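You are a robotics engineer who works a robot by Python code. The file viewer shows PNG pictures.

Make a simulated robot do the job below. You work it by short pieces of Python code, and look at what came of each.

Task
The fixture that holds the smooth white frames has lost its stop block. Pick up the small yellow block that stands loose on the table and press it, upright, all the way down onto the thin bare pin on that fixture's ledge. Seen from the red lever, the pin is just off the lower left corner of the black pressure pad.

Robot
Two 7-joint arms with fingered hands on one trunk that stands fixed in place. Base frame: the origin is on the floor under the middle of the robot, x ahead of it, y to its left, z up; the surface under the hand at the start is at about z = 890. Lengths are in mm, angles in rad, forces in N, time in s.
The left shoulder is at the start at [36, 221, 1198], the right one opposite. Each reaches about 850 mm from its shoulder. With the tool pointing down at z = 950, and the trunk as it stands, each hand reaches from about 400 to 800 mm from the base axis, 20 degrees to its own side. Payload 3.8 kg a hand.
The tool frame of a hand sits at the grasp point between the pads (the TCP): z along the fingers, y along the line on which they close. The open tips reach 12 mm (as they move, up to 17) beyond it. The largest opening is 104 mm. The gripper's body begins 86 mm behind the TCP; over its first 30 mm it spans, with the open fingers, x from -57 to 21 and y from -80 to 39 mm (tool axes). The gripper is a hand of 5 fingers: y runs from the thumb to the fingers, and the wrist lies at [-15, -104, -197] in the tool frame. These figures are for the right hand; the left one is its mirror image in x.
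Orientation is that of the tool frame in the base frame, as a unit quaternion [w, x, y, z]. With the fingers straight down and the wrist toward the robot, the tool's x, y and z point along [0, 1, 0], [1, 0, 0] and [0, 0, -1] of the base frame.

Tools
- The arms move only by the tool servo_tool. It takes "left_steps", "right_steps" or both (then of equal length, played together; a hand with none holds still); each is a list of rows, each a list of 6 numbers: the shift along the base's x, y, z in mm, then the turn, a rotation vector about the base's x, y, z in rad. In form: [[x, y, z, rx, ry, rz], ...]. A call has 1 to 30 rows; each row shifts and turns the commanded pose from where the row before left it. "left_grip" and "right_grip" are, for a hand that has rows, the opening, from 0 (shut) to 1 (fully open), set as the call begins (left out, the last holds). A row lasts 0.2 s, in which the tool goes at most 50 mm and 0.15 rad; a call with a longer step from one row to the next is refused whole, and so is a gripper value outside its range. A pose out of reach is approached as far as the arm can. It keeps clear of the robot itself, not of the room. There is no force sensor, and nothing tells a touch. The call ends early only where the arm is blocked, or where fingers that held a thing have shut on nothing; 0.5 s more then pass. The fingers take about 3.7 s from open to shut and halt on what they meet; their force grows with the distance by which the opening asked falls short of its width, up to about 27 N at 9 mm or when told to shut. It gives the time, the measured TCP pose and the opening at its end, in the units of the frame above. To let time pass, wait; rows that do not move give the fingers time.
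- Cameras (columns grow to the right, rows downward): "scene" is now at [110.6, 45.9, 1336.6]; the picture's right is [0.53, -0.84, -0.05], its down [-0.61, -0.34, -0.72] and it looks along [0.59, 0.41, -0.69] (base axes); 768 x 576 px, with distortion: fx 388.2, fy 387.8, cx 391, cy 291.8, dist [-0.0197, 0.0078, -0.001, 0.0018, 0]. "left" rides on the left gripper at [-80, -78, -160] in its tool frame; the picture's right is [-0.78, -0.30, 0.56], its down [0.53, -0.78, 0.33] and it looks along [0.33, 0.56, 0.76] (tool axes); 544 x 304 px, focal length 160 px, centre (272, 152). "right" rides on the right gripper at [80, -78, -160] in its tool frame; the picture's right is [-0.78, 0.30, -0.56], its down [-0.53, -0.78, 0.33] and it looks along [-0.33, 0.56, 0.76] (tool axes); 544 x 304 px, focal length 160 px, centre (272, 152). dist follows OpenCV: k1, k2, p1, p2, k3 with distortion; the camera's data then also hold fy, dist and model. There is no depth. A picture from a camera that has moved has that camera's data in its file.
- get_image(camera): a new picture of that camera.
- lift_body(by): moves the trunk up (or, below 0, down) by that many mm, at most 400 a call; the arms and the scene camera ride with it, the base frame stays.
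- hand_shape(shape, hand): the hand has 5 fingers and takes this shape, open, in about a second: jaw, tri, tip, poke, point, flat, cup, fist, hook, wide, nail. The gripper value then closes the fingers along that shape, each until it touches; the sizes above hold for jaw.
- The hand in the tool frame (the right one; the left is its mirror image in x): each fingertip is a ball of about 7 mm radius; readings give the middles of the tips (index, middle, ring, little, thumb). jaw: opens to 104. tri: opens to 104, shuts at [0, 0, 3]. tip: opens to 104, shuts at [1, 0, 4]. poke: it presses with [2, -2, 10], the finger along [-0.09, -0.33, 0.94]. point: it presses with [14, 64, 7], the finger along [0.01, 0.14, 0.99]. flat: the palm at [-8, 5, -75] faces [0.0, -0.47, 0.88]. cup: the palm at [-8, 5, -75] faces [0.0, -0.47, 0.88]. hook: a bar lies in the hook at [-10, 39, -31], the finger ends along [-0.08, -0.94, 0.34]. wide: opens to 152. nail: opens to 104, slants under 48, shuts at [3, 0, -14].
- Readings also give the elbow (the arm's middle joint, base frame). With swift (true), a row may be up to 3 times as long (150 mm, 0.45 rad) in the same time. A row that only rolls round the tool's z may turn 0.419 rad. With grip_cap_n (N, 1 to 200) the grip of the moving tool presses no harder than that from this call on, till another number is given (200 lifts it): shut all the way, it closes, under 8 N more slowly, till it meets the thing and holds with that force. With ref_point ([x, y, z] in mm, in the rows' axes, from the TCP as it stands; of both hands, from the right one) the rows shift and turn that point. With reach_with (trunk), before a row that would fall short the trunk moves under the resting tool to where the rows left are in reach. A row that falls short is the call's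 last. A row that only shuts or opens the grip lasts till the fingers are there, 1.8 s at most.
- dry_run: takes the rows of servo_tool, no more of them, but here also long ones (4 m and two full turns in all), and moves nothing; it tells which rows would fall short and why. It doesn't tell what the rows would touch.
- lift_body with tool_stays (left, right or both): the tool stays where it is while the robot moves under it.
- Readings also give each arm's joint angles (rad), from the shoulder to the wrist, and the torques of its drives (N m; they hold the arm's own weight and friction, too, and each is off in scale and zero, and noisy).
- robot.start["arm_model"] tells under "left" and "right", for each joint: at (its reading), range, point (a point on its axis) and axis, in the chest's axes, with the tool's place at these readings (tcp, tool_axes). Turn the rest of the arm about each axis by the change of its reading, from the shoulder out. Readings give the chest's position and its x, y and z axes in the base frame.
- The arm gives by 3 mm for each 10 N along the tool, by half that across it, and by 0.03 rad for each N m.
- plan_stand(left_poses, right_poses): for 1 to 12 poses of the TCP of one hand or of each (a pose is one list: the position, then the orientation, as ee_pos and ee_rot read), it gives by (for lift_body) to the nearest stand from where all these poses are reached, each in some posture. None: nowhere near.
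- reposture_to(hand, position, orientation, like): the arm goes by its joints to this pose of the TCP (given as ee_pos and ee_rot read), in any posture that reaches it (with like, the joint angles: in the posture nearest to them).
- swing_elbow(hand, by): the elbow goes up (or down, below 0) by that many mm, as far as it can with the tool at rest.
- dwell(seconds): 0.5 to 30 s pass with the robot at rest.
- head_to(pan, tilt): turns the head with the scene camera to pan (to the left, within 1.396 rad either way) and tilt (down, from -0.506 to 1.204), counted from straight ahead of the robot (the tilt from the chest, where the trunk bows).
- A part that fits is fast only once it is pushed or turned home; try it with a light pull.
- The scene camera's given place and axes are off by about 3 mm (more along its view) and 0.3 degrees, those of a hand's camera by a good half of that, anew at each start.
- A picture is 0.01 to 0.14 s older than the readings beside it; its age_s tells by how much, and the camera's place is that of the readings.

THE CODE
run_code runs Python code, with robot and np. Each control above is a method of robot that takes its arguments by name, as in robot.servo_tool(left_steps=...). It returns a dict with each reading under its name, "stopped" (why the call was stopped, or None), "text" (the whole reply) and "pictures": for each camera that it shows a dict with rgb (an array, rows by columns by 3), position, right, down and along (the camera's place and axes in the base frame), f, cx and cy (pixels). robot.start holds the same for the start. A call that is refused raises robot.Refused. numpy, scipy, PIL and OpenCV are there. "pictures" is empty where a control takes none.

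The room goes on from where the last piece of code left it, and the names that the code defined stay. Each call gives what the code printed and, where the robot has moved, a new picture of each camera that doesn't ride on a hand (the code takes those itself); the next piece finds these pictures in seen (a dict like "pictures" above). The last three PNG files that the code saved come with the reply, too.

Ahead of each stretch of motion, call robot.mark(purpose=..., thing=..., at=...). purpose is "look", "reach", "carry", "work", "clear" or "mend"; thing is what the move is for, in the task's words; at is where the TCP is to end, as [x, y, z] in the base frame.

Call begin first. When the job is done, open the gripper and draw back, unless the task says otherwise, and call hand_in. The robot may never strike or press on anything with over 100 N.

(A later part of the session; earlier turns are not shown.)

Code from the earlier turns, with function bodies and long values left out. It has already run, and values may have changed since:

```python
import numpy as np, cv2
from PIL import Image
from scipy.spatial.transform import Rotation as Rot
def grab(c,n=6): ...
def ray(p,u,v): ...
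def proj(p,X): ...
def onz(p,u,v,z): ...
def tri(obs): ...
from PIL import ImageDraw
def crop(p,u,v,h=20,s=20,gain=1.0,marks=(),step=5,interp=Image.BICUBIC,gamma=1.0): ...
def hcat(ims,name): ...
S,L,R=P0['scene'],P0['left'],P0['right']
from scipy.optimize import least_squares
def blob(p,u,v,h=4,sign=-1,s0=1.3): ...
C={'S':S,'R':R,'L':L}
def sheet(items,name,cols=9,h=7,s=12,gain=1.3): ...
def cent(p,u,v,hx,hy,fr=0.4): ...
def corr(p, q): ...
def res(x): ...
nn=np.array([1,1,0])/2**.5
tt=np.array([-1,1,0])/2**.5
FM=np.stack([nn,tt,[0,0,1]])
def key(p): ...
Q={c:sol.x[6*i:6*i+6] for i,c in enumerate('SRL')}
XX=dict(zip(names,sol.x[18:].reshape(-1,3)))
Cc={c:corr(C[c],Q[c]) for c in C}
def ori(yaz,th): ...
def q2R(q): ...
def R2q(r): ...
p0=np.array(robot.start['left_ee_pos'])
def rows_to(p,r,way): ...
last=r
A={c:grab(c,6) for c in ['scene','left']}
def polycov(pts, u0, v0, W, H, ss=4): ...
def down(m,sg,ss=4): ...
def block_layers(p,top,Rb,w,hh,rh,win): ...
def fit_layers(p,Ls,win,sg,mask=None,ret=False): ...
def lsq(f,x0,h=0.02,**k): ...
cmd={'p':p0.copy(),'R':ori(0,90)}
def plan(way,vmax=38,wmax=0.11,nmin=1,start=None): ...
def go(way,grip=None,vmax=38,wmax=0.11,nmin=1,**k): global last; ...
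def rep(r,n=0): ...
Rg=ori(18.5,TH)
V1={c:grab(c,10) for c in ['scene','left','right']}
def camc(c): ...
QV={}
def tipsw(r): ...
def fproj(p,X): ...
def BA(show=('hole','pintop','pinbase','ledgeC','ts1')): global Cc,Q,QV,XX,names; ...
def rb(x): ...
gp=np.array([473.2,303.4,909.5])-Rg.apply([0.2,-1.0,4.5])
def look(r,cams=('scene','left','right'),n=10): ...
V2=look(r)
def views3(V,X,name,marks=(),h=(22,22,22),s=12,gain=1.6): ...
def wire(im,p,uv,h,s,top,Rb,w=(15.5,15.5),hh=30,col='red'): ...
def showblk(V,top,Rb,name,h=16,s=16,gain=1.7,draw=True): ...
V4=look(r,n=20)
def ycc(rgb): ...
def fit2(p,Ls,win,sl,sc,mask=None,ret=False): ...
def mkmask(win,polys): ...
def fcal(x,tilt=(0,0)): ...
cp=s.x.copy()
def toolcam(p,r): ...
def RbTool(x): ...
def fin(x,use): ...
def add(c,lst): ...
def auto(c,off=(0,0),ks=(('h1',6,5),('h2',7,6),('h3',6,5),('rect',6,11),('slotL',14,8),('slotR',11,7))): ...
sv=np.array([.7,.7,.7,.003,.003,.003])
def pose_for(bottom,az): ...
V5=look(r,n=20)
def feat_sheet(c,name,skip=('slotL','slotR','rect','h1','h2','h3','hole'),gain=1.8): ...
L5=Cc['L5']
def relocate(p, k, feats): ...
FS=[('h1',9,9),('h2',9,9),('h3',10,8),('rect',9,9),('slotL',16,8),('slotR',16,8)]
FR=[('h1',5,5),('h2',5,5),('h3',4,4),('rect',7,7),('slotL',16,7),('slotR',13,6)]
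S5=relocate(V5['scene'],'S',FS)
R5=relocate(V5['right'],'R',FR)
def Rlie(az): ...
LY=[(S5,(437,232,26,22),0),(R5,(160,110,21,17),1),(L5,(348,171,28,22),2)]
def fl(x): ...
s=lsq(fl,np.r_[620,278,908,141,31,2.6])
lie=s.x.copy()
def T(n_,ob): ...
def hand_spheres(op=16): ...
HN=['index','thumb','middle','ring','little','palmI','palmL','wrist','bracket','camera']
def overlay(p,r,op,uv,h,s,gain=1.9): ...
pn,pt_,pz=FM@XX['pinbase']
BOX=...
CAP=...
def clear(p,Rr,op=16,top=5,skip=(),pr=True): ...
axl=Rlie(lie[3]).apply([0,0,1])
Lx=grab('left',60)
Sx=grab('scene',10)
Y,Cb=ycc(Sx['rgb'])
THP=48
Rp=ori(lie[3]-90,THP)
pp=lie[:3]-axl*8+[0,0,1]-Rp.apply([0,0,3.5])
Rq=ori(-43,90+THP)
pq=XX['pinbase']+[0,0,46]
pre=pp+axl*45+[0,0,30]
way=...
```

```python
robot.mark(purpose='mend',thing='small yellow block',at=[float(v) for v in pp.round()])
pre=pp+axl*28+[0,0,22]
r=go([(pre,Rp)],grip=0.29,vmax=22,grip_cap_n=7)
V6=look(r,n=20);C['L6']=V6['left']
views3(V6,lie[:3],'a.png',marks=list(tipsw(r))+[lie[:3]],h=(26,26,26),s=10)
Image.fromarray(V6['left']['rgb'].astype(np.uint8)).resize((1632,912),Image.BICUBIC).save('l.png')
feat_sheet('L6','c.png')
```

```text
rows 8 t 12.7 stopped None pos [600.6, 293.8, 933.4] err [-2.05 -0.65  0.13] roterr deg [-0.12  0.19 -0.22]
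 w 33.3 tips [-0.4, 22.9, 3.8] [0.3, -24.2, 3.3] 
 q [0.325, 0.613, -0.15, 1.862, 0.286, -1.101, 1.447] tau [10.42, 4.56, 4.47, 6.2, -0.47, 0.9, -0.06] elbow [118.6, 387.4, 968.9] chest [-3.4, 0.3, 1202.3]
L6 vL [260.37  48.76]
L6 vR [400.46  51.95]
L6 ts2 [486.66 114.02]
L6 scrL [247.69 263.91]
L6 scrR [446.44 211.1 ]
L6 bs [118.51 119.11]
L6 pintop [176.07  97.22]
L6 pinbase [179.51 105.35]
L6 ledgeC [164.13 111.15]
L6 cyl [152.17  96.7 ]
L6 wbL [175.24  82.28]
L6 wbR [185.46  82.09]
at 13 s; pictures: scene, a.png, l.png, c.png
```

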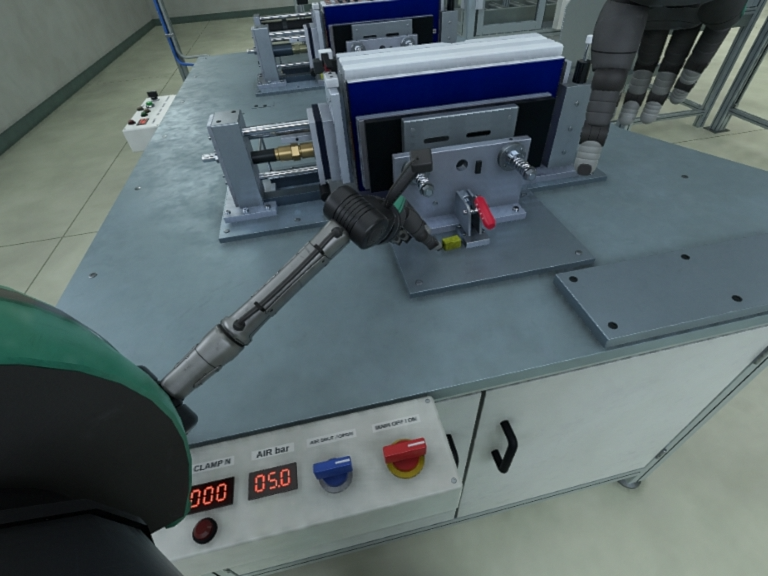

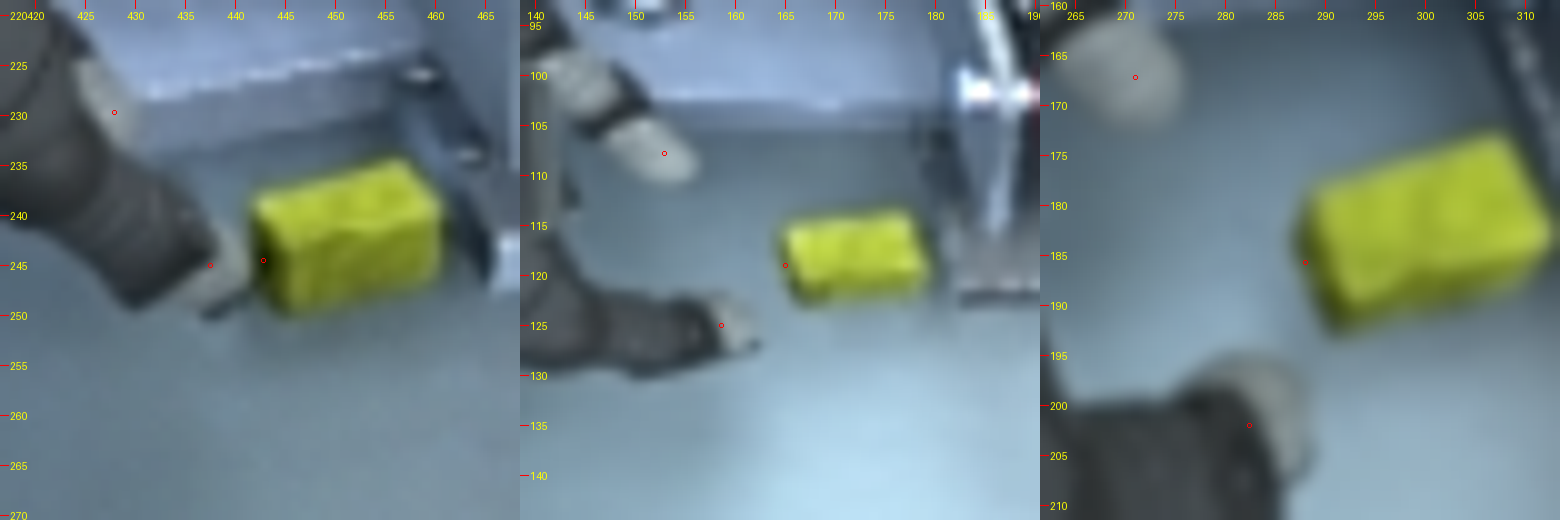

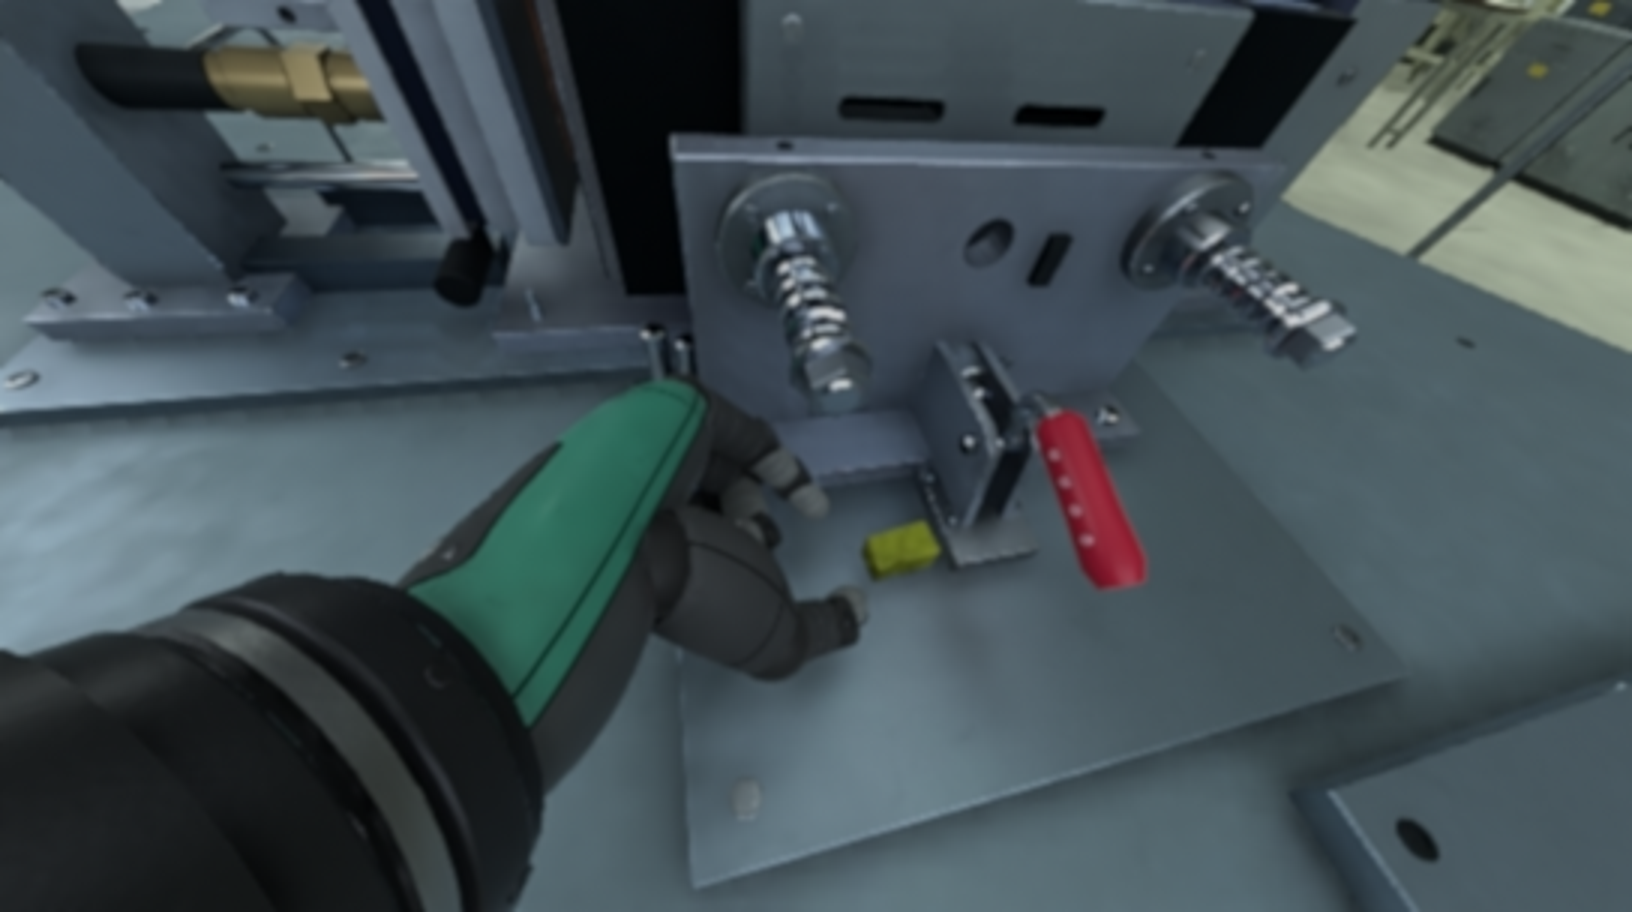

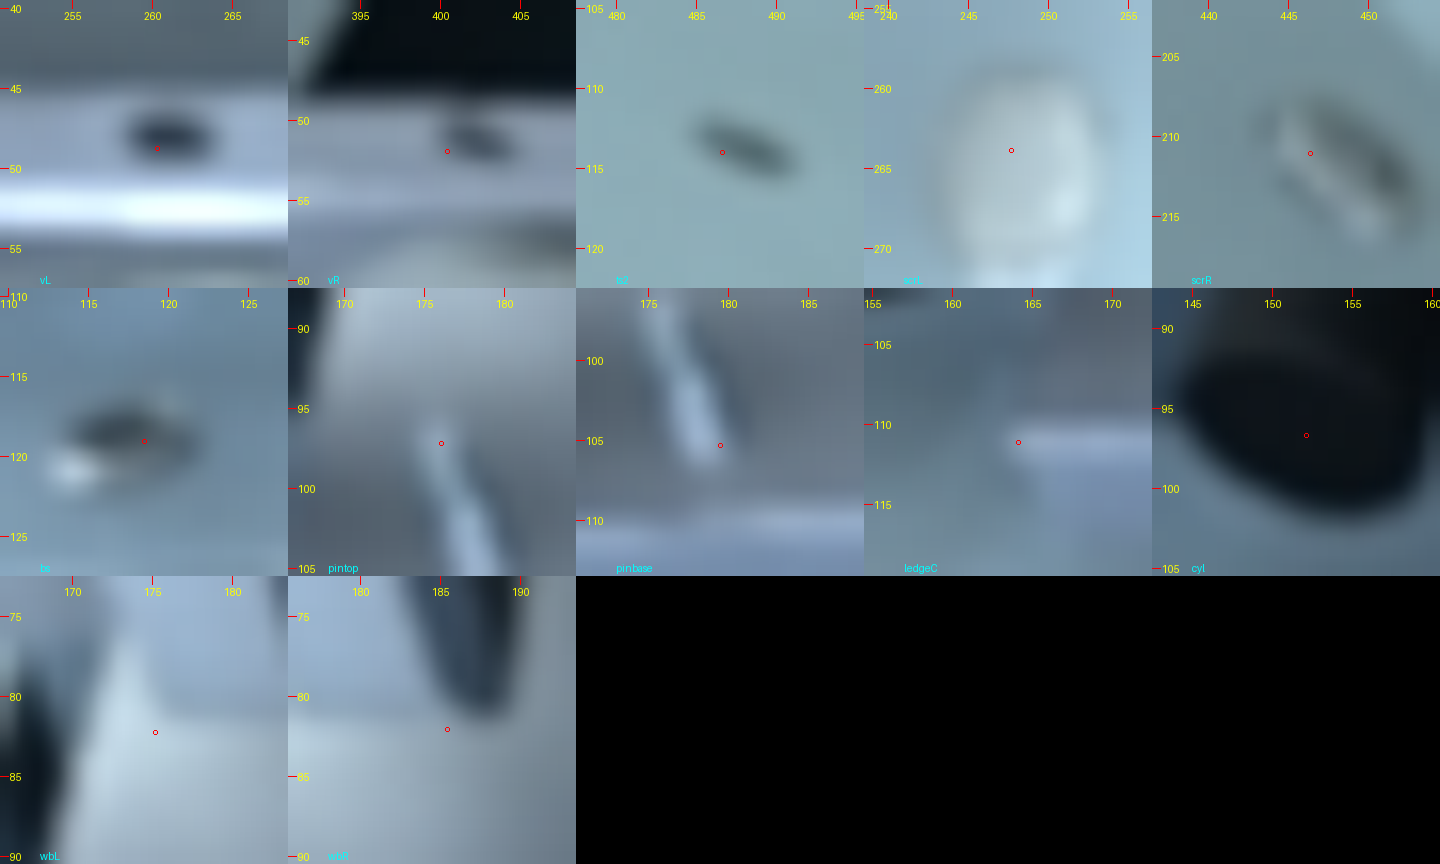

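```python
add('L6',[('vL',(261.1,48.1),.2),('vR',(402.2,51.3),.3),('ts2',(487.9,113.8),.3),('scrL',(248.1,265.4),.6),('scrR',(448.7,211.8),.5),('bs',(117.2,119.5),.4),('pintop',(175.7,97.1),.6),('pinbase',(178.8,105.6),.6),('ledgeC',(163.3,110.8),.5),('cyl',(151.9,96.5),.5),('wbL',(175.2,81.5),.4),('wbR',(185.4,81.4),.4)])
auto('L6',(1,-.5),ks=(('h1',12,11),('rect',12,13),('slotL',23,8),('slotR',19,8)))
BA(show=('hole','pintop','pinbase','ledgeC','cyl','wbL','wbR','ts1','scrL'))
S5=relocate(V5['scene'],'S',FS);R5=relocate(V5['right'],'R',FR)
LY=[(S5,(437,232,26,22),0),(R5,(160,110,21,17),1),(Cc['L5'],(348,171,28,22),2),(Cc['L6'],(283,169,31,26),2)]
def fl(x):
    return np.concatenate([fit2(p,block_layers(p,x[:3],Rlie(x[3]),(x[5],x[6]),x[4],2.6,w),w,cp[7+2*i],cp[8+2*i]) for p,w,i in LY])
s=lsq(fl,np.r_[lie[:5],15.5,15.5]);print(s.x,np.sqrt(np.mean(s.fun**2)),FM@s.x[:3]);lie=s.x.copy()
hcat([wire(crop(p,*proj(p,lie[:3]-tt*15),17,15,1.8),p,proj(p,lie[:3]-tt*15),17,15,lie[:3],Rlie(lie[3]),lie[5:7],lie[4]) for p in(S5,R5,Cc['L6'])],'a.png')
def truepose(c,r):
    # TCP pose implied by the located hand camera
    t=toolcam(corr(C[c],Q['L']),r);w=Cc[c]
    Mt=np.stack([t[k] for k in('right','down','along')],1);Mw=np.stack([w[k] for k in('right','down','along')],1)
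    Rr=Rot.from_matrix(Mw@Mt.T);return w['position']-Rr.apply(t['position']),Rr
for c,V in[('L1',V1),('L2',V2),('L4',V4),('L5',V5),('L6',V6)]:
    p_,R_=truepose(c,V['r']);t=toolcam(C[c],V['r']);print(c,p_,p_-V['r']['left_ee_pos'],np.degrees((R_*q2R(V['r']['left_ee_rot']).inv()).as_rotvec()),t['position'],np.round(t['along'],4).tolist())
```

```text
L6 h1 [1.72 1.86]
L6 rect [ 0.43 -0.2 ]
L6 slotL [-0.12 -0.39]
L6 slotR [ 0.38 -0.29]
cost 29.31521265719365 dof 212
S [1.53 2.03 6.29] [-0.03  0.04 -0.04]
R [ 0.4  -0.2  -2.95] [-0.01  0.01  0.07]
L [ 0.22 -0.71  0.92] [-0.04 -0.04  0.05]
 v S [0.19 0.25 0.34] [-0.02  0.02 -0.02]
 v R [ 0.14 -0.07 -0.56] [-0.01  0.01  0.07]
 v L [ 0.09 -0.18  0.03] [0.12 0.01 0.  ]
 v L1 [-0.01 -0.02 -0.07] [-0.07  0.08  0.01]
 v L2 [ 0.66 -0.01  0.18] [ 0.02 -0.05  0.02]
 v L4 [-0.42  0.23 -0.28] [-0.01 -0.07 -0.01]
 v L5 [ 0.27 -0.14 -0.74] [-0.05 -0.    0.02]
 v L6 [-0.52 -0.11  1.05] [-0.05 -0.01  0.01]
hole [473.46 302.69 918.38] [ 548.82 -120.75  918.38] sd [0.95 0.84 1.52]
pintop [640.92 516.61 929.87] [818.5  -87.9  929.87] sd [1.44 1.3  1.74]
pinbase [640.91 516.62 913.12] [818.5  -87.88 913.12] sd [1.44 1.3  1.77]
ledgeC [615.08 523.04 913.12] [804.77 -65.08 913.12] sd [1.39 1.33 1.77]
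cyl [615.15 537.33 935.05] [814.93 -55.03 935.05] sd [1.43 1.41 1.76]
wbL [653.48 523.03 949.34] [831.92 -92.24 949.34] sd [1.39 1.26 1.64]
wbR [664.55 511.96 949.3 ] [ 831.92 -107.9   949.3 ] sd [1.42 1.23 1.64]
ts1 [254.78 808.15 887.95] [751.61 391.29 887.95] sd [1.49 2.88 1.87]
scrL [520.35 272.96 900.07] [ 560.95 -174.93  900.07] sd [1.01 0.87 1.54]
S 6 2.8155138448051136 [ 0.09  0.19 -0.21] [-0.03  0.   -0.03]
R 6 1.5550746447082155 [ 0.02 -0.15 -0.26] [0.   0.03 0.1 ]
[619.43 279.27 908.52 140.14  30.59  16.34  14.78] 4.0363105166894435 [ 635.48 -240.53  908.52]
L1 [467.05 318.54 962.78] [-0.25 -0.26 -0.02] [-0.06  0.07 -0.06] [ -79.27  -77.81 -160.83] [0.3341, 0.5568, 0.7604]
L2 [474.4  305.1  911.22] [ 0.2  -0.5  -0.08] [ 0.05 -0.02  0.02] [ -80.15  -78.06 -162.18] [0.3345, 0.5548, 0.7619]
L4 [467.37 335.12 975.92] [-0.43  0.62  0.02] [0.05 0.02 0.05] [ -79.94  -78.23 -160.41] [0.3336, 0.5552, 0.7619]
L5 [517.99 384.68 972.62] [-0.31 -0.42  0.62] [-0.01  0.05 -0.02] [ -78.87  -77.47 -161.05] [0.3319, 0.555, 0.7628]
L6 [600.85 294.5  932.5 ] [ 0.25  0.7  -0.9 ] [-0.02  0.05 -0.01] [ -81.76  -77.6  -160.74] [0.3357, 0.5565, 0.76]
at 13 s; pictures: a.png
```

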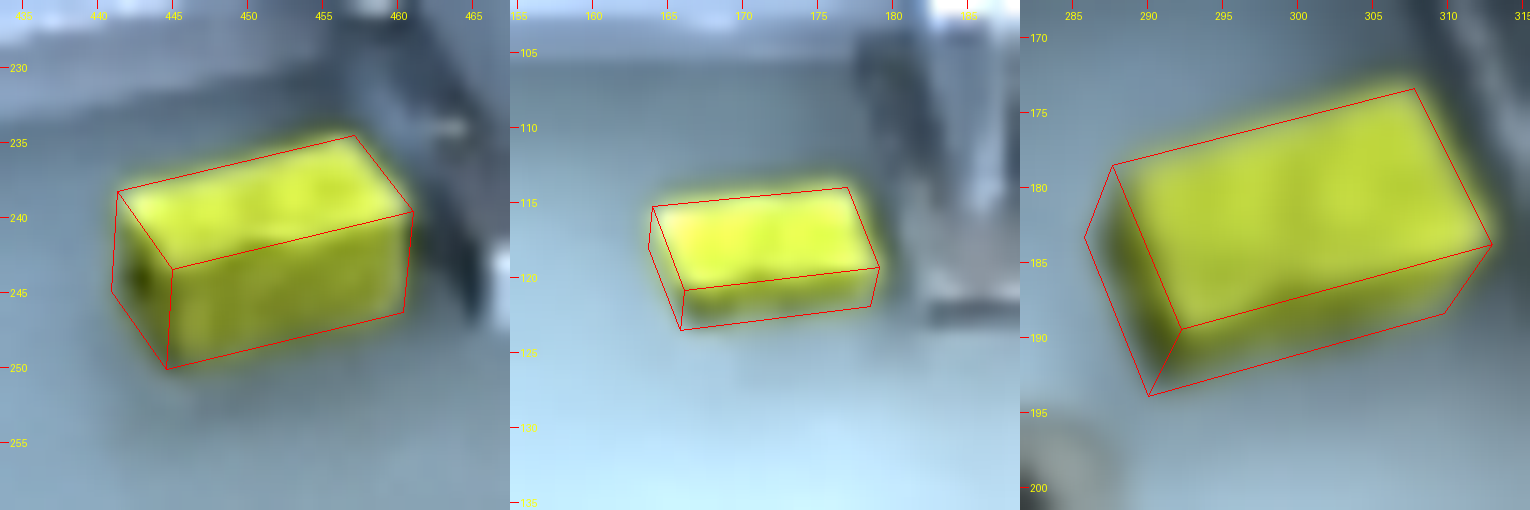

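```python
tcs=[toolcam(C[c],V) for c,V in[('L',robot.start),('L1',V1['r']),('L2',V2['r']),('L4',V4['r']),('L5',V5['r']),('L6',V6['r'])]]
NOM=dict(f=160.2,cx=272.,cy=152.,position=np.array([-80,-78,-160.3]))
for k in('right','down','along'):NOM[k]=np.mean([t[k] for t in tcs],0);print(k,NOM[k].round(4).tolist())
def posefromcam(w,q=None):
    t=corr(NOM,Q['L'] if q is None else q)
    Mt=np.stack([t[k] for k in('right','down','along')],1);Mw=np.stack([w[k] for k in('right','down','along')],1)
    Rr=Rot.from_matrix(Mw@Mt.T);return w['position']-Rr.apply(t['position']),Rr
AM=robot.start['arm_model']['left']
def fk(r):
    Rr=Rot.identity();t=np.zeros(3)
    for i in range(7):
        Ri=Rot.from_rotvec(np.array(AM['axis'][i])*(r['left_joint angles'][i]-AM['at'][i]));pt=np.array(AM['point'][i])
        t=t+Rr.apply(pt-Ri.apply(pt));Rr=Rr*Ri
    Ch=Rot.from_matrix(np.array(r['chest axes']).T)
    return np.array(r['chest position'])+Ch.apply(t+Rr.apply(AM['tcp'])),Ch*Rr*Rot.from_matrix(np.array(AM['tool_axes']).T)
cm={'L':(p0,ori(0,90)),'L1':(np.array([468,319,962]),Rg),'L2':(gp+[0.5,0.1,-0.5],Rg),'L4':(np.array([466,335,975]),ori(22,50)),'L5':(np.array(V5['r']['left_ee_pos']),q2R(V5['r']['left_ee_rot'])),'L6':(pre,Rp)}
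for c,V in[('L',robot.start),('L1',V1['r']),('L2',V2['r']),('L4',V4['r']),('L5',V5['r']),('L6',V6['r'])]:
    print(c)
    for lab,(p_,R_) in[('located',posefromcam(Cc[c])),('rawcam',posefromcam(C[c],np.zeros(6))),('read',(np.array(V['left_ee_pos']),q2R(V['left_ee_rot']))),('fk',fk(V))]:
        print('   ',lab.ljust(8),p_-cm[c][0],np.degrees((R_*cm[c][1].inv()).as_rotvec()))
```

```text
right [-0.7767, -0.2956, 0.5562]
down [0.5342, -0.7769, 0.3332]
along [0.3337, 0.5559, 0.7613]
L
    located  [ 0.3  -0.36  0.12] [-0.08 -0.1  -0.07]
    rawcam   [-0.19  0.02  0.06] [-0.03 -0.01  0.01]
    read     [0. 0. 0.] [ 0.08  0.08 -0.  ]
    fk       [ 0.42 -0.11  0.35] [ 0.05  0.02 -0.  ]
L1
    located  [-0.91  0.72  0.77] [ 0.17 -0.17 -0.11]
    rawcam   [-0.67  0.98  0.79] [ 0.23 -0.24 -0.05]
    read     [-0.7 -0.2  0.8] [ 0.15 -0.19 -0.06]
    fk       [-0.54 -0.2   1.48] [ 0.2  -0.25 -0.07]
L2
    located  [-0.04 -0.28  0.06] [ 0.22 -0.13 -0.08]
    rawcam   [-0.24  0.22  0.13] [ 0.17 -0.11 -0.09]
    read     [ 0.42 -0.82 -1.28] [ 0.15 -0.19 -0.06]
    fk       [ 0.76 -0.59  0.6 ] [ 0.23 -0.24  0.02]
L4
    located  [0.99 0.04 0.91] [ 0.02  0.08 -0.22]
    rawcam   [ 1.42 -0.58  0.89] [-0.02  0.06 -0.27]
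    read     [ 1.8 -0.5  0.9] [-0.01  0.03 -0.24]
    fk       [ 1.44 -0.86  1.43] [ 0.02  0.05 -0.22]
L5
    located  [-0.76  0.45  0.49] [-0.11 -0.   -0.1 ]
    rawcam   [-0.45  0.87 -0.13] [-0.1  -0.05 -0.08]
    read     [0. 0. 0.] [0. 0. 0.]
    fk       [-1.61  0.31  0.11] [-0.06 -0.01  0.02]
L6
    located  [-1.04  0.07  0.65] [-0.05  0.31 -0.15]
    rawcam   [-1.29 -0.63  1.55] [-0.03  0.27 -0.14]
    read     [-2.05 -0.65  0.13] [-0.12  0.19 -0.22]
    fk       [-1.27  0.41  0.7 ] [ 0.03  0.19 -0.09]
at 13 s; pictures: none, as the robot has not moved
```

```python
axl=Rlie(lie[3]).apply([0,0,1]);Rp=ori(lie[3]-90,THP)
gpt=lie[:3]-axl*8.3;gpt[2]=908.7
pp=gpt-Rp.apply([0,-0.5,3.6]);print(pp,clear(pp,Rp,32,7))
robot.mark(purpose='mend',thing='small yellow block',at=[float(v) for v in pp.round()])
r=go([(pp+[0.9,-0.1,-0.5],Rp)],vmax=12)
V7=look(r,n=12)
def allposes(V,pc=None):
    r=V['r'];out=[('rawcam',posefromcam(V['left'],np.zeros(6))),('read',(np.array(r['left_ee_pos']),q2R(r['left_ee_rot']))),('fk',fk(r))]
    if pc is not None: out=[('located',posefromcam(pc))]+out
    for lab,(p_,R_) in out:print('   ',lab.ljust(8),p_,p_-cmd['p'],np.degrees((R_*cmd['R'].inv()).as_rotvec()))
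FL=[('h1',14,13),('rect',12,14),('slotL',25,8),('slotR',22,8),('vL',5,3),('ts2',6,5)]
L7=relocate(V7['left'],'L',FL);allposes(V7,L7)
views3(V7,gpt,'a.png',marks=list(tipsw(r))+[gpt,gpt+Rp.apply([0,22.9,0]),gpt-Rp.apply([0,23.7,0])],h=(26,26,26),s=10)
Image.fromarray(V7['left']['rgb'].astype(np.uint8)).resize((1632,912),Image.BICUBIC).save('l.png')
```

```text
[624.28 275.88 911.38] [(1.1, 'baseplate', 'index'), (1.1, 'baseplate', 'thumb'), (9.3, 'baseplate', 'little'), (10.7, 'foot', 'index'), (10.8, 'baseplate', 'ring'), (13.6, 'table', 'index'), (13.6, 'table', 'thumb')]
rows 4 t 13.9 stopped None pos [622.2, 274.6, 914.3] err [-2.98 -1.18  3.42] roterr deg [ 0.12 -0.36 -0.27]
 w 32.7 tips [-0.4, 22.9, 3.8] [-0.3, -23.0, 2.8] 
 q [0.382, 0.536, -0.216, 1.759, 0.195, -1.052, 1.466] tau [11.18, 3.43, 3.29, 5.2, -0.44, 0.67, -0.21] elbow [137.8, 365.8, 961.8] chest [-4.9, 0.1, 1202.5]
L 6 3.1597669700624773 [ 0.41 -0.46 -0.95] [0.03 0.   0.08]
    located  [623.05 275.36 913.88] [-2.12 -0.42  3.01] [ 0.18 -0.31 -0.29]
    rawcam   [623.04 275.65 912.78] [-2.14 -0.13  1.9 ] [ 0.12 -0.31 -0.23]
    read     [622.2 274.6 914.3] [-2.98 -1.18  3.42] [ 0.12 -0.36 -0.27]
    fk       [622.3  276.54 913.57] [-2.88  0.76  2.69] [ 0.22 -0.34 -0.14]
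at 14 s; pictures: scene, a.png, l.png
```

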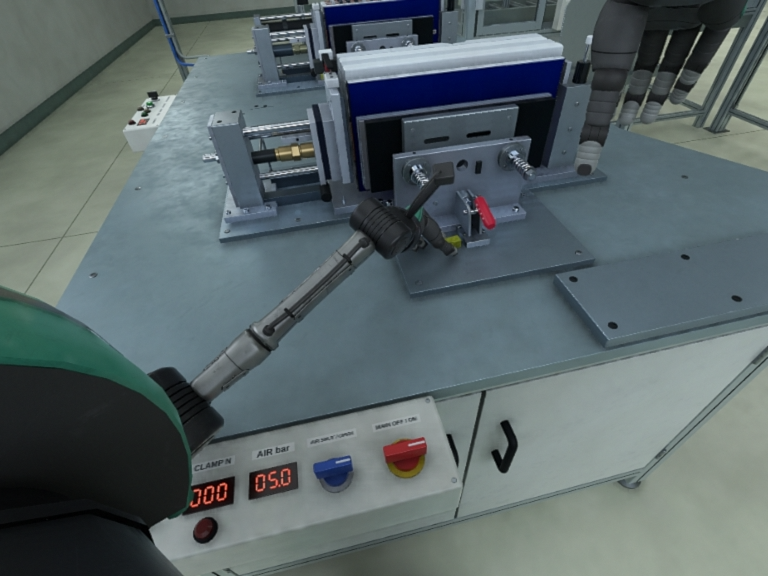

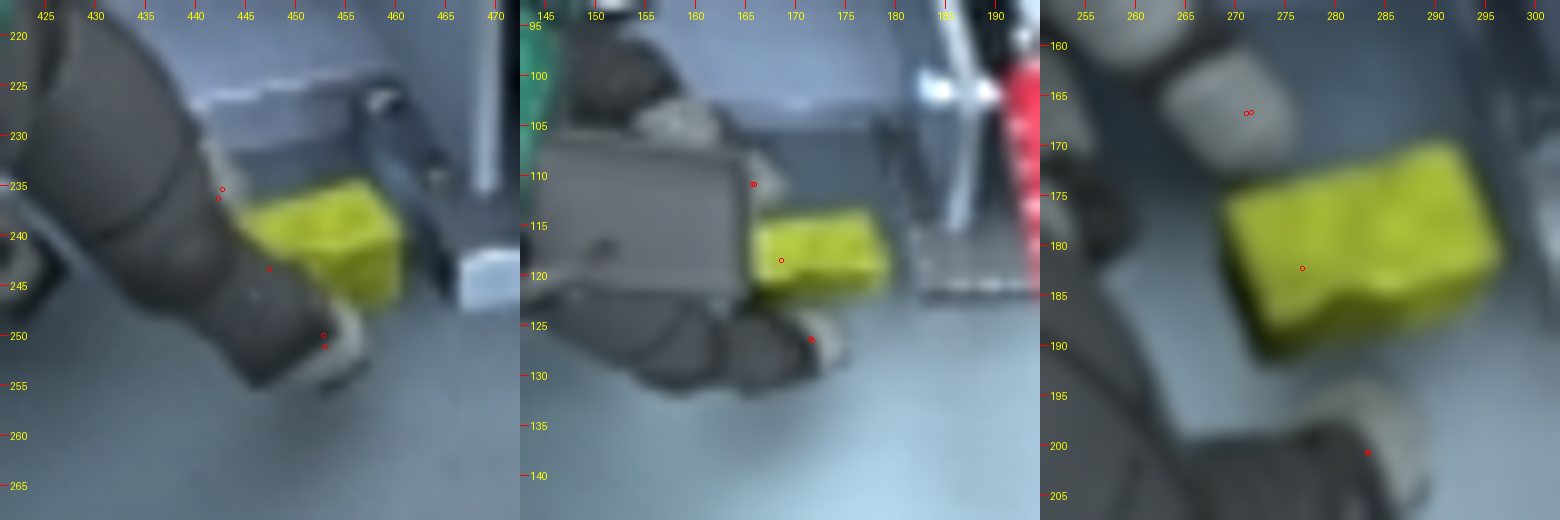

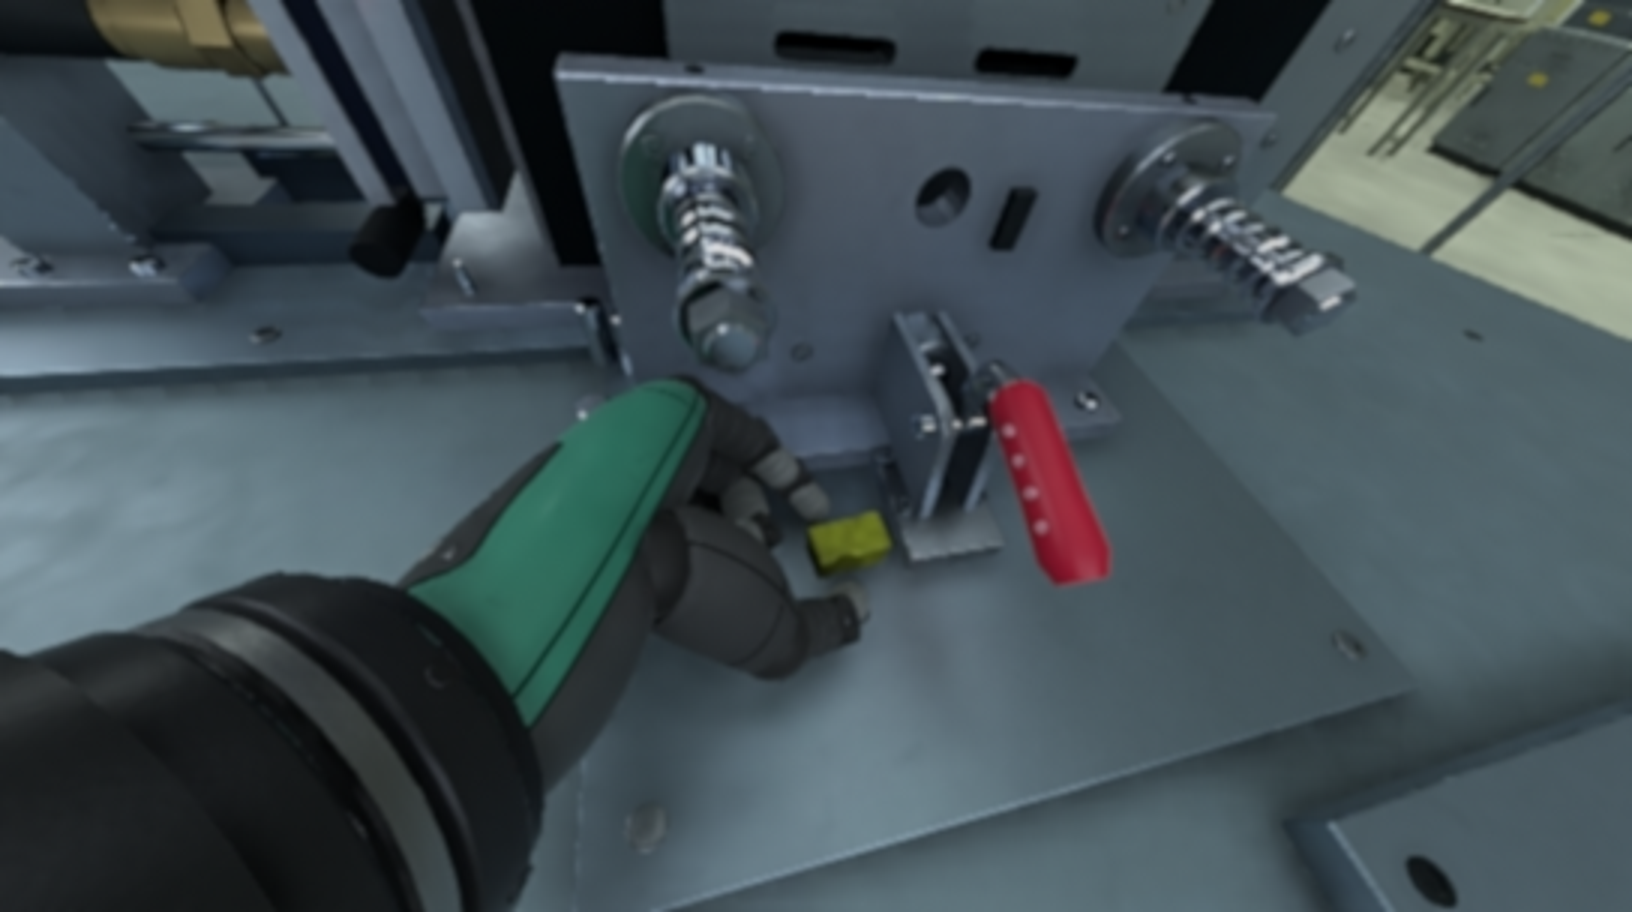

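```python
Lx=grab('left',50)
def enh(p,u,v,h,s,lo,hi):
    q=dict(p);Y,_=ycc(p['rgb']);q['rgb']=np.repeat(((Y-lo)/(hi-lo)*255)[...,None],3,2);return crop(q,u,v,h,s)
hcat([crop(Lx,282,183,20,20,2.2,gamma=.8),enh(Lx,282,183,20,20,15,130)],'a.png')
hcat([enh(V2['left'],278,185,16,16,20,125),enh(S,387,291,16,16,50,150),enh(R,107,160,16,16,60,170)],'b1.png')
hcat([enh(V4['right'],77,143,16,16,60,150),enh(V4['scene'],367,255,16,16,50,140),enh(Sx,451,242,16,16,40,135)],'b2.png')
Image.fromarray(np.vstack([np.array(Image.open(c+'.png')) for c in['b1','b2']])).save('b.png')
import os;os.remove('b1.png');os.remove('b2.png')
print(r['left_fingertips'],V6['r']['left_fingertips'])
```

```text
[[-0.4, 22.9, 3.8], [7.9, -3.2, -48.0], [24.8, -7.3, -54.7], [36.0, -7.2, -61.7], [-0.3, -23.0, 2.8]] [[-0.4, 22.9, 3.8], [7.9, -3.2, -48.0], [24.8, -7.3, -54.7], [36.0, -7.2, -61.7], [0.3, -24.2, 3.3]]
at 14 s; pictures: a.png, b.png
```

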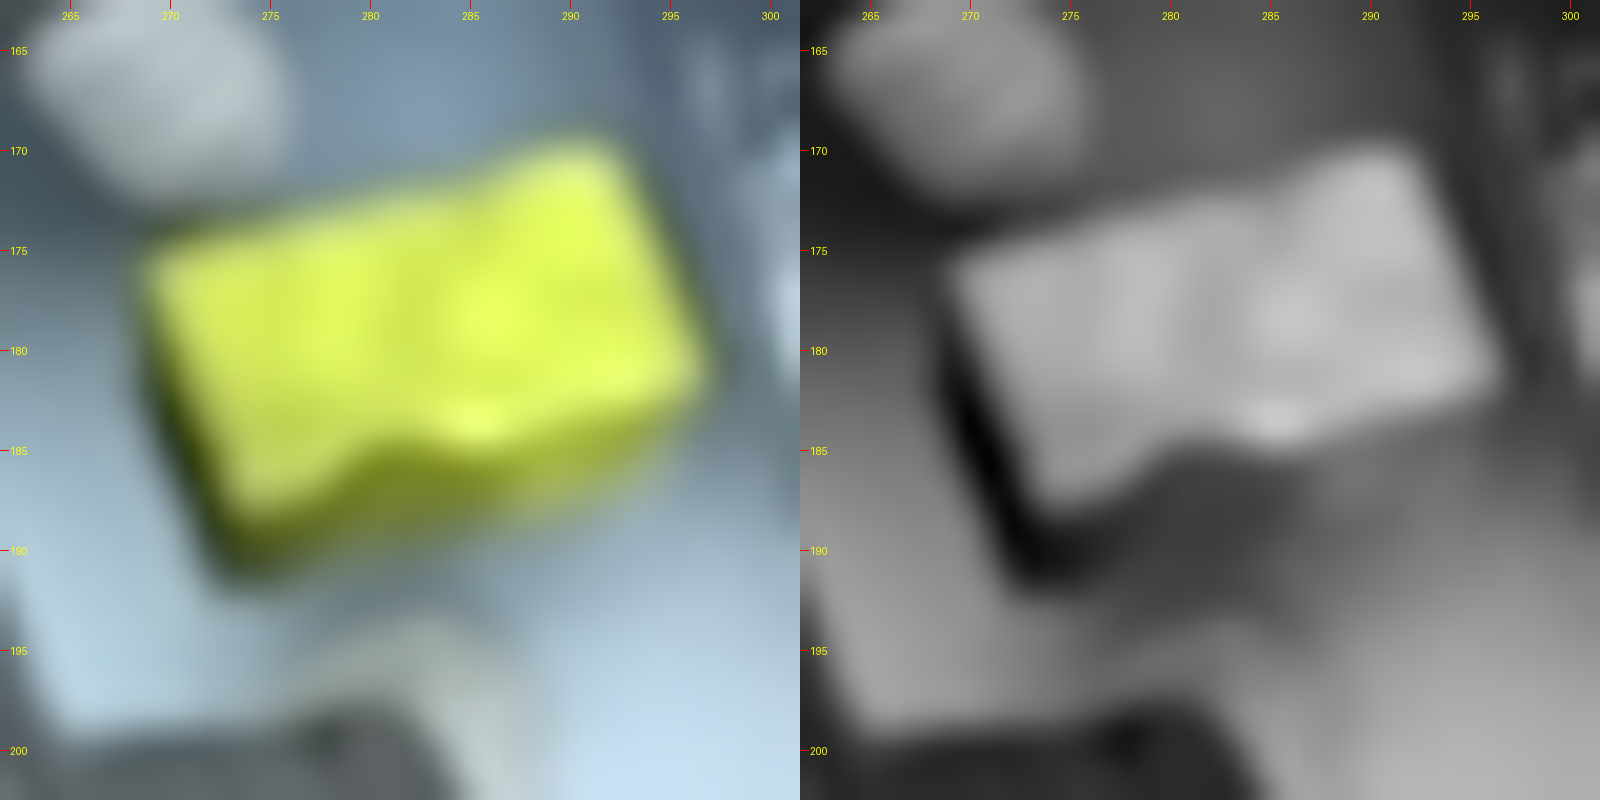

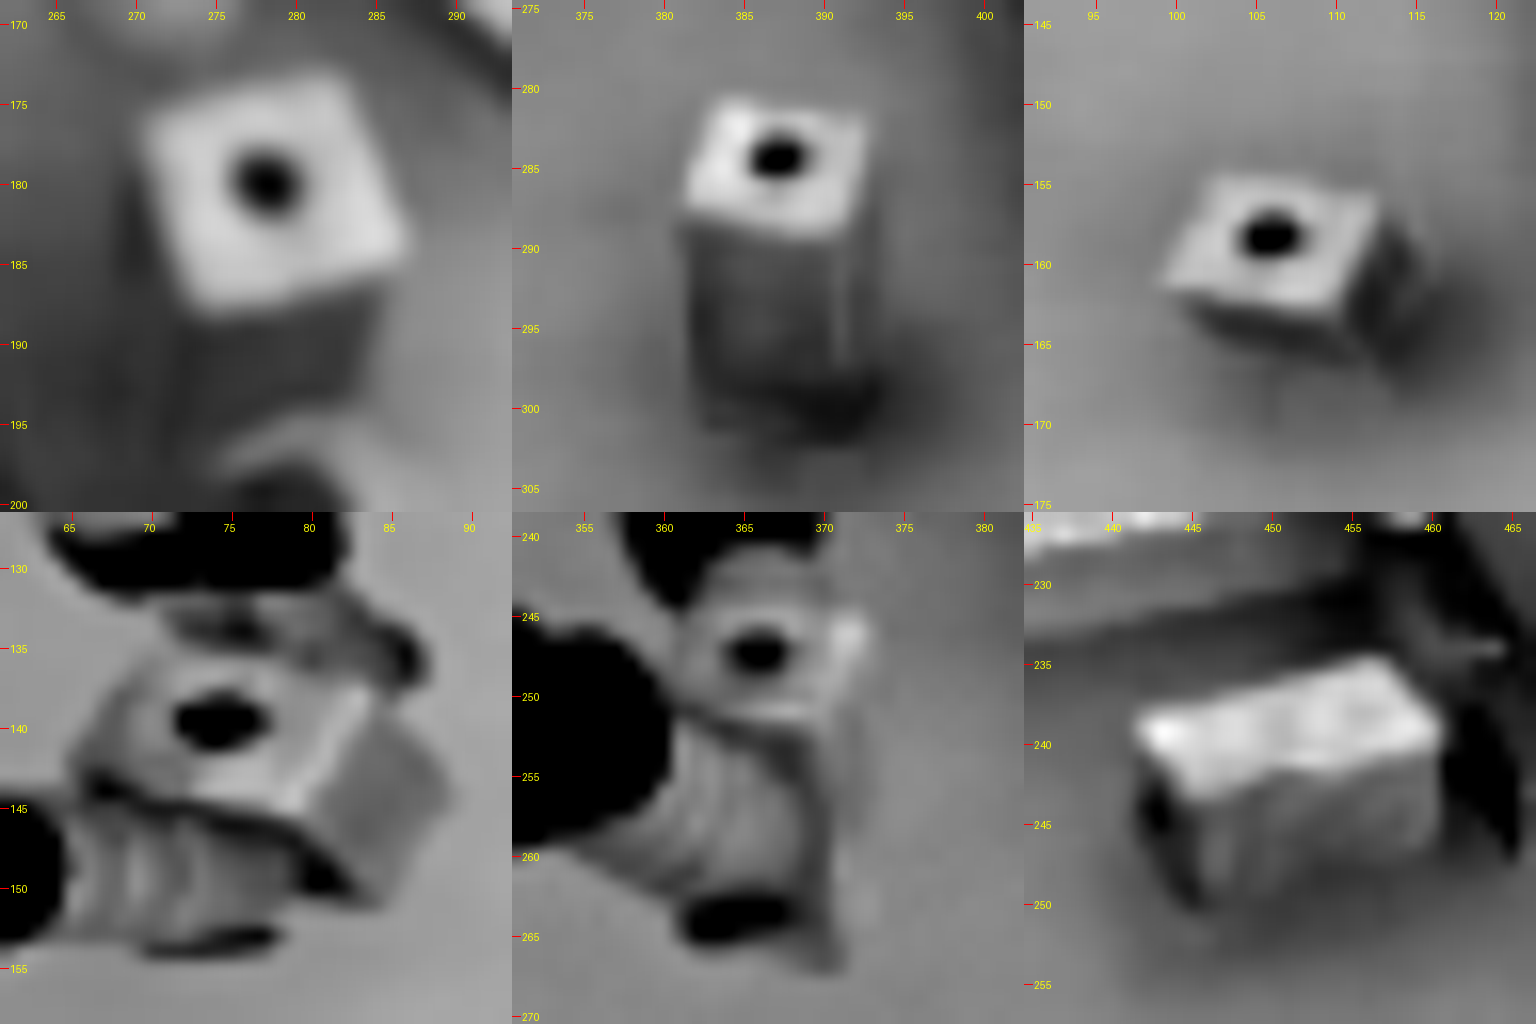

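```python
robot.mark(purpose='mend',thing='small yellow block',at=[624,276,914])
r=go([(cmd['p']+[-0.4,0.2,3.1],Rp)],nmin=1)
r=robot.servo_tool(left_steps=[[0]*6],left_grip=0.0,grip_cap_n=7);rep(r,1)
V8=look(r,n=12)
L8=relocate(V8['left'],'L',FL);allposes(V8,L8)
views3(V8,gpt,'a.png',marks=list(tipsw(r))+[gpt],h=(22,22,22),s=12)
```

```text
rows 1 t 14.5 stopped stopped in row 1 (left hand): the held thing left the tool; the commanded pose is now the measured one pos [622.6, 275.1, 914.8] err [-2.18 -0.88  0.82] roterr deg [ 0.16 -0.26 -0.28]
 w 27.6 tips [0.2, 22.4, 4.4] [0.3, -23.5, 3.3] 
 q [0.386, 0.536, -0.216, 1.761, 0.197, -1.058, 1.464] tau [11.2, 4.56, 3.86, 6.21, -0.19, 0.53, -0.2] elbow [139.7, 364.8, 962.8] chest [-4.4, 0.3, 1202.5]
rows 1 t 16.0 stopped None pos [621.8, 275.9, 914.2] err [-2.98 -0.08  0.22] roterr deg [ 0.27 -0.14 -0.12]
 w 13.5 tips [-1.1, 13.3, 4.4] [-0.5, -15.6, 3.2] 
 q [0.386, 0.536, -0.216, 1.761, 0.199, -1.058, 1.464] tau [12.07, 4.0, 4.02, 6.26, -0.44, 0.84, -0.14] elbow [139.7, 364.8, 962.8] chest [-4.5, 1.0, 1202.4]
L 4 4.615470938216139 [1.84 0.14 0.08] [0.11 0.05 0.08]
    located  [624.08 276.38 913.77] [-0.69  0.4  -0.2 ] [ 0.29 -0.22 -0.35]
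    rawcam   [622.81 277.86 913.55] [-1.97  1.88 -0.43] [ 0.21 -0.13 -0.27]
    read     [621.8 275.9 914.2] [-2.98 -0.08  0.22] [ 0.27 -0.14 -0.12]
    fk       [622.75 276.65 915.06] [-2.03  0.67  1.09] [ 0.15 -0.24 -0.22]
at 16 s; pictures: scene, a.png
```

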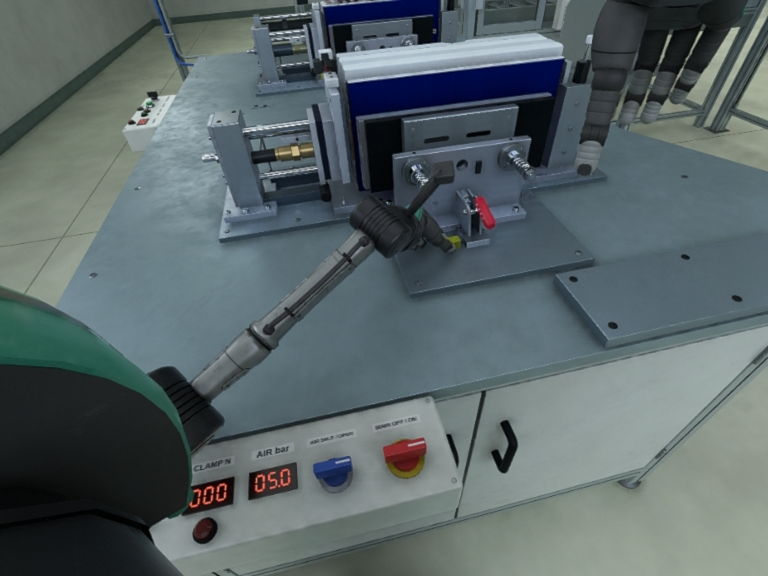

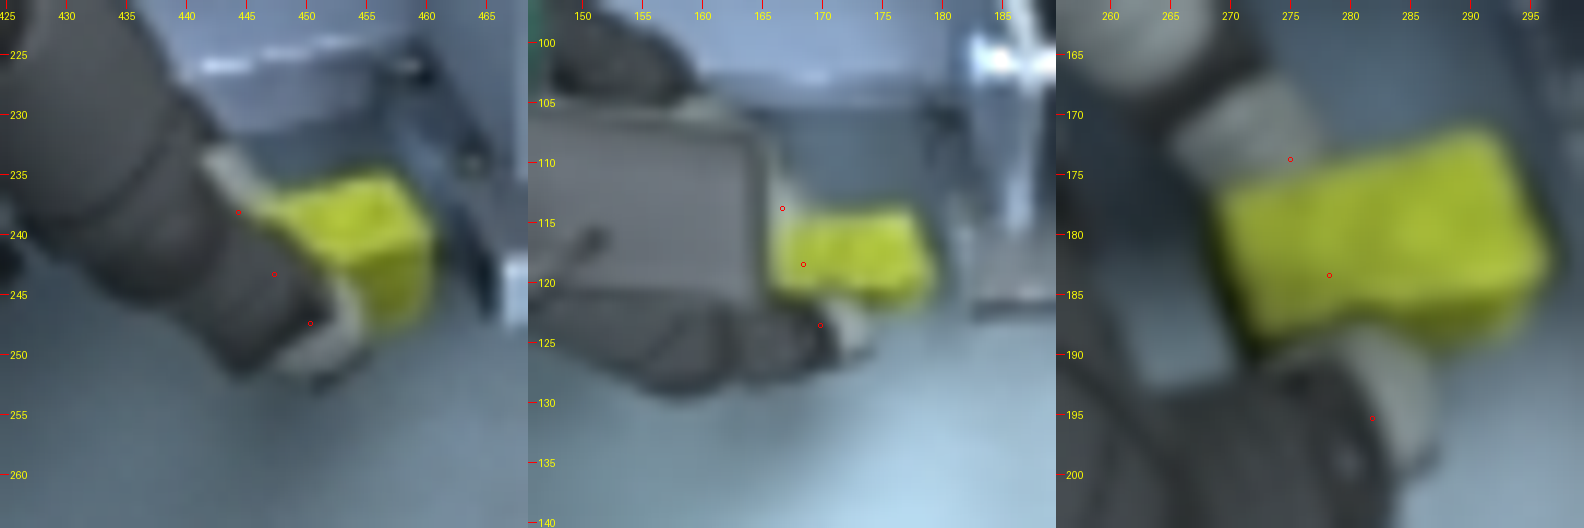

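```python
cmd['p']=np.array([622.7,275.9,914.5]);cmd['R']=q2R(last['left_ee_rot'])
robot.mark(purpose='carry',thing='small yellow block',at=[638,515,960])
Rc=cmd['R']
r=go([(cmd['p']+axl*2+[0,0,8],Rc),(cmd['p']+axl*40+[0,0,26],Rc)],vmax=9)
V9=look(r,n=12)
pl=np.array(r['left_ee_pos'])
hcat([crop(V8['left'],282,182,20,13,1.8),crop(V9['left'],282,182,20,13,1.8)],'b.png')
views3(V9,pl-axl*8,'a.png',h=(22,22,22),s=12)
```

```text
rows 7 t 17.8 stopped None pos [592.1, 300.5, 941.1] err [ 0.11 -1.03  0.6 ] roterr deg [0.05 0.14 0.02]
 w 13.5 tips [-1.1, 13.3, 4.4] [-0.2, -15.1, 3.4] 
 q [0.291, 0.62, -0.112, 1.904, 0.29, -1.115, 1.44] tau [10.84, 5.86, 4.59, 6.18, -0.26, 0.86, -0.14] elbow [114.6, 387.9, 968.1] chest [-4.6, 1.1, 1202.4]
at 18 s; pictures: scene, b.png, a.png
```

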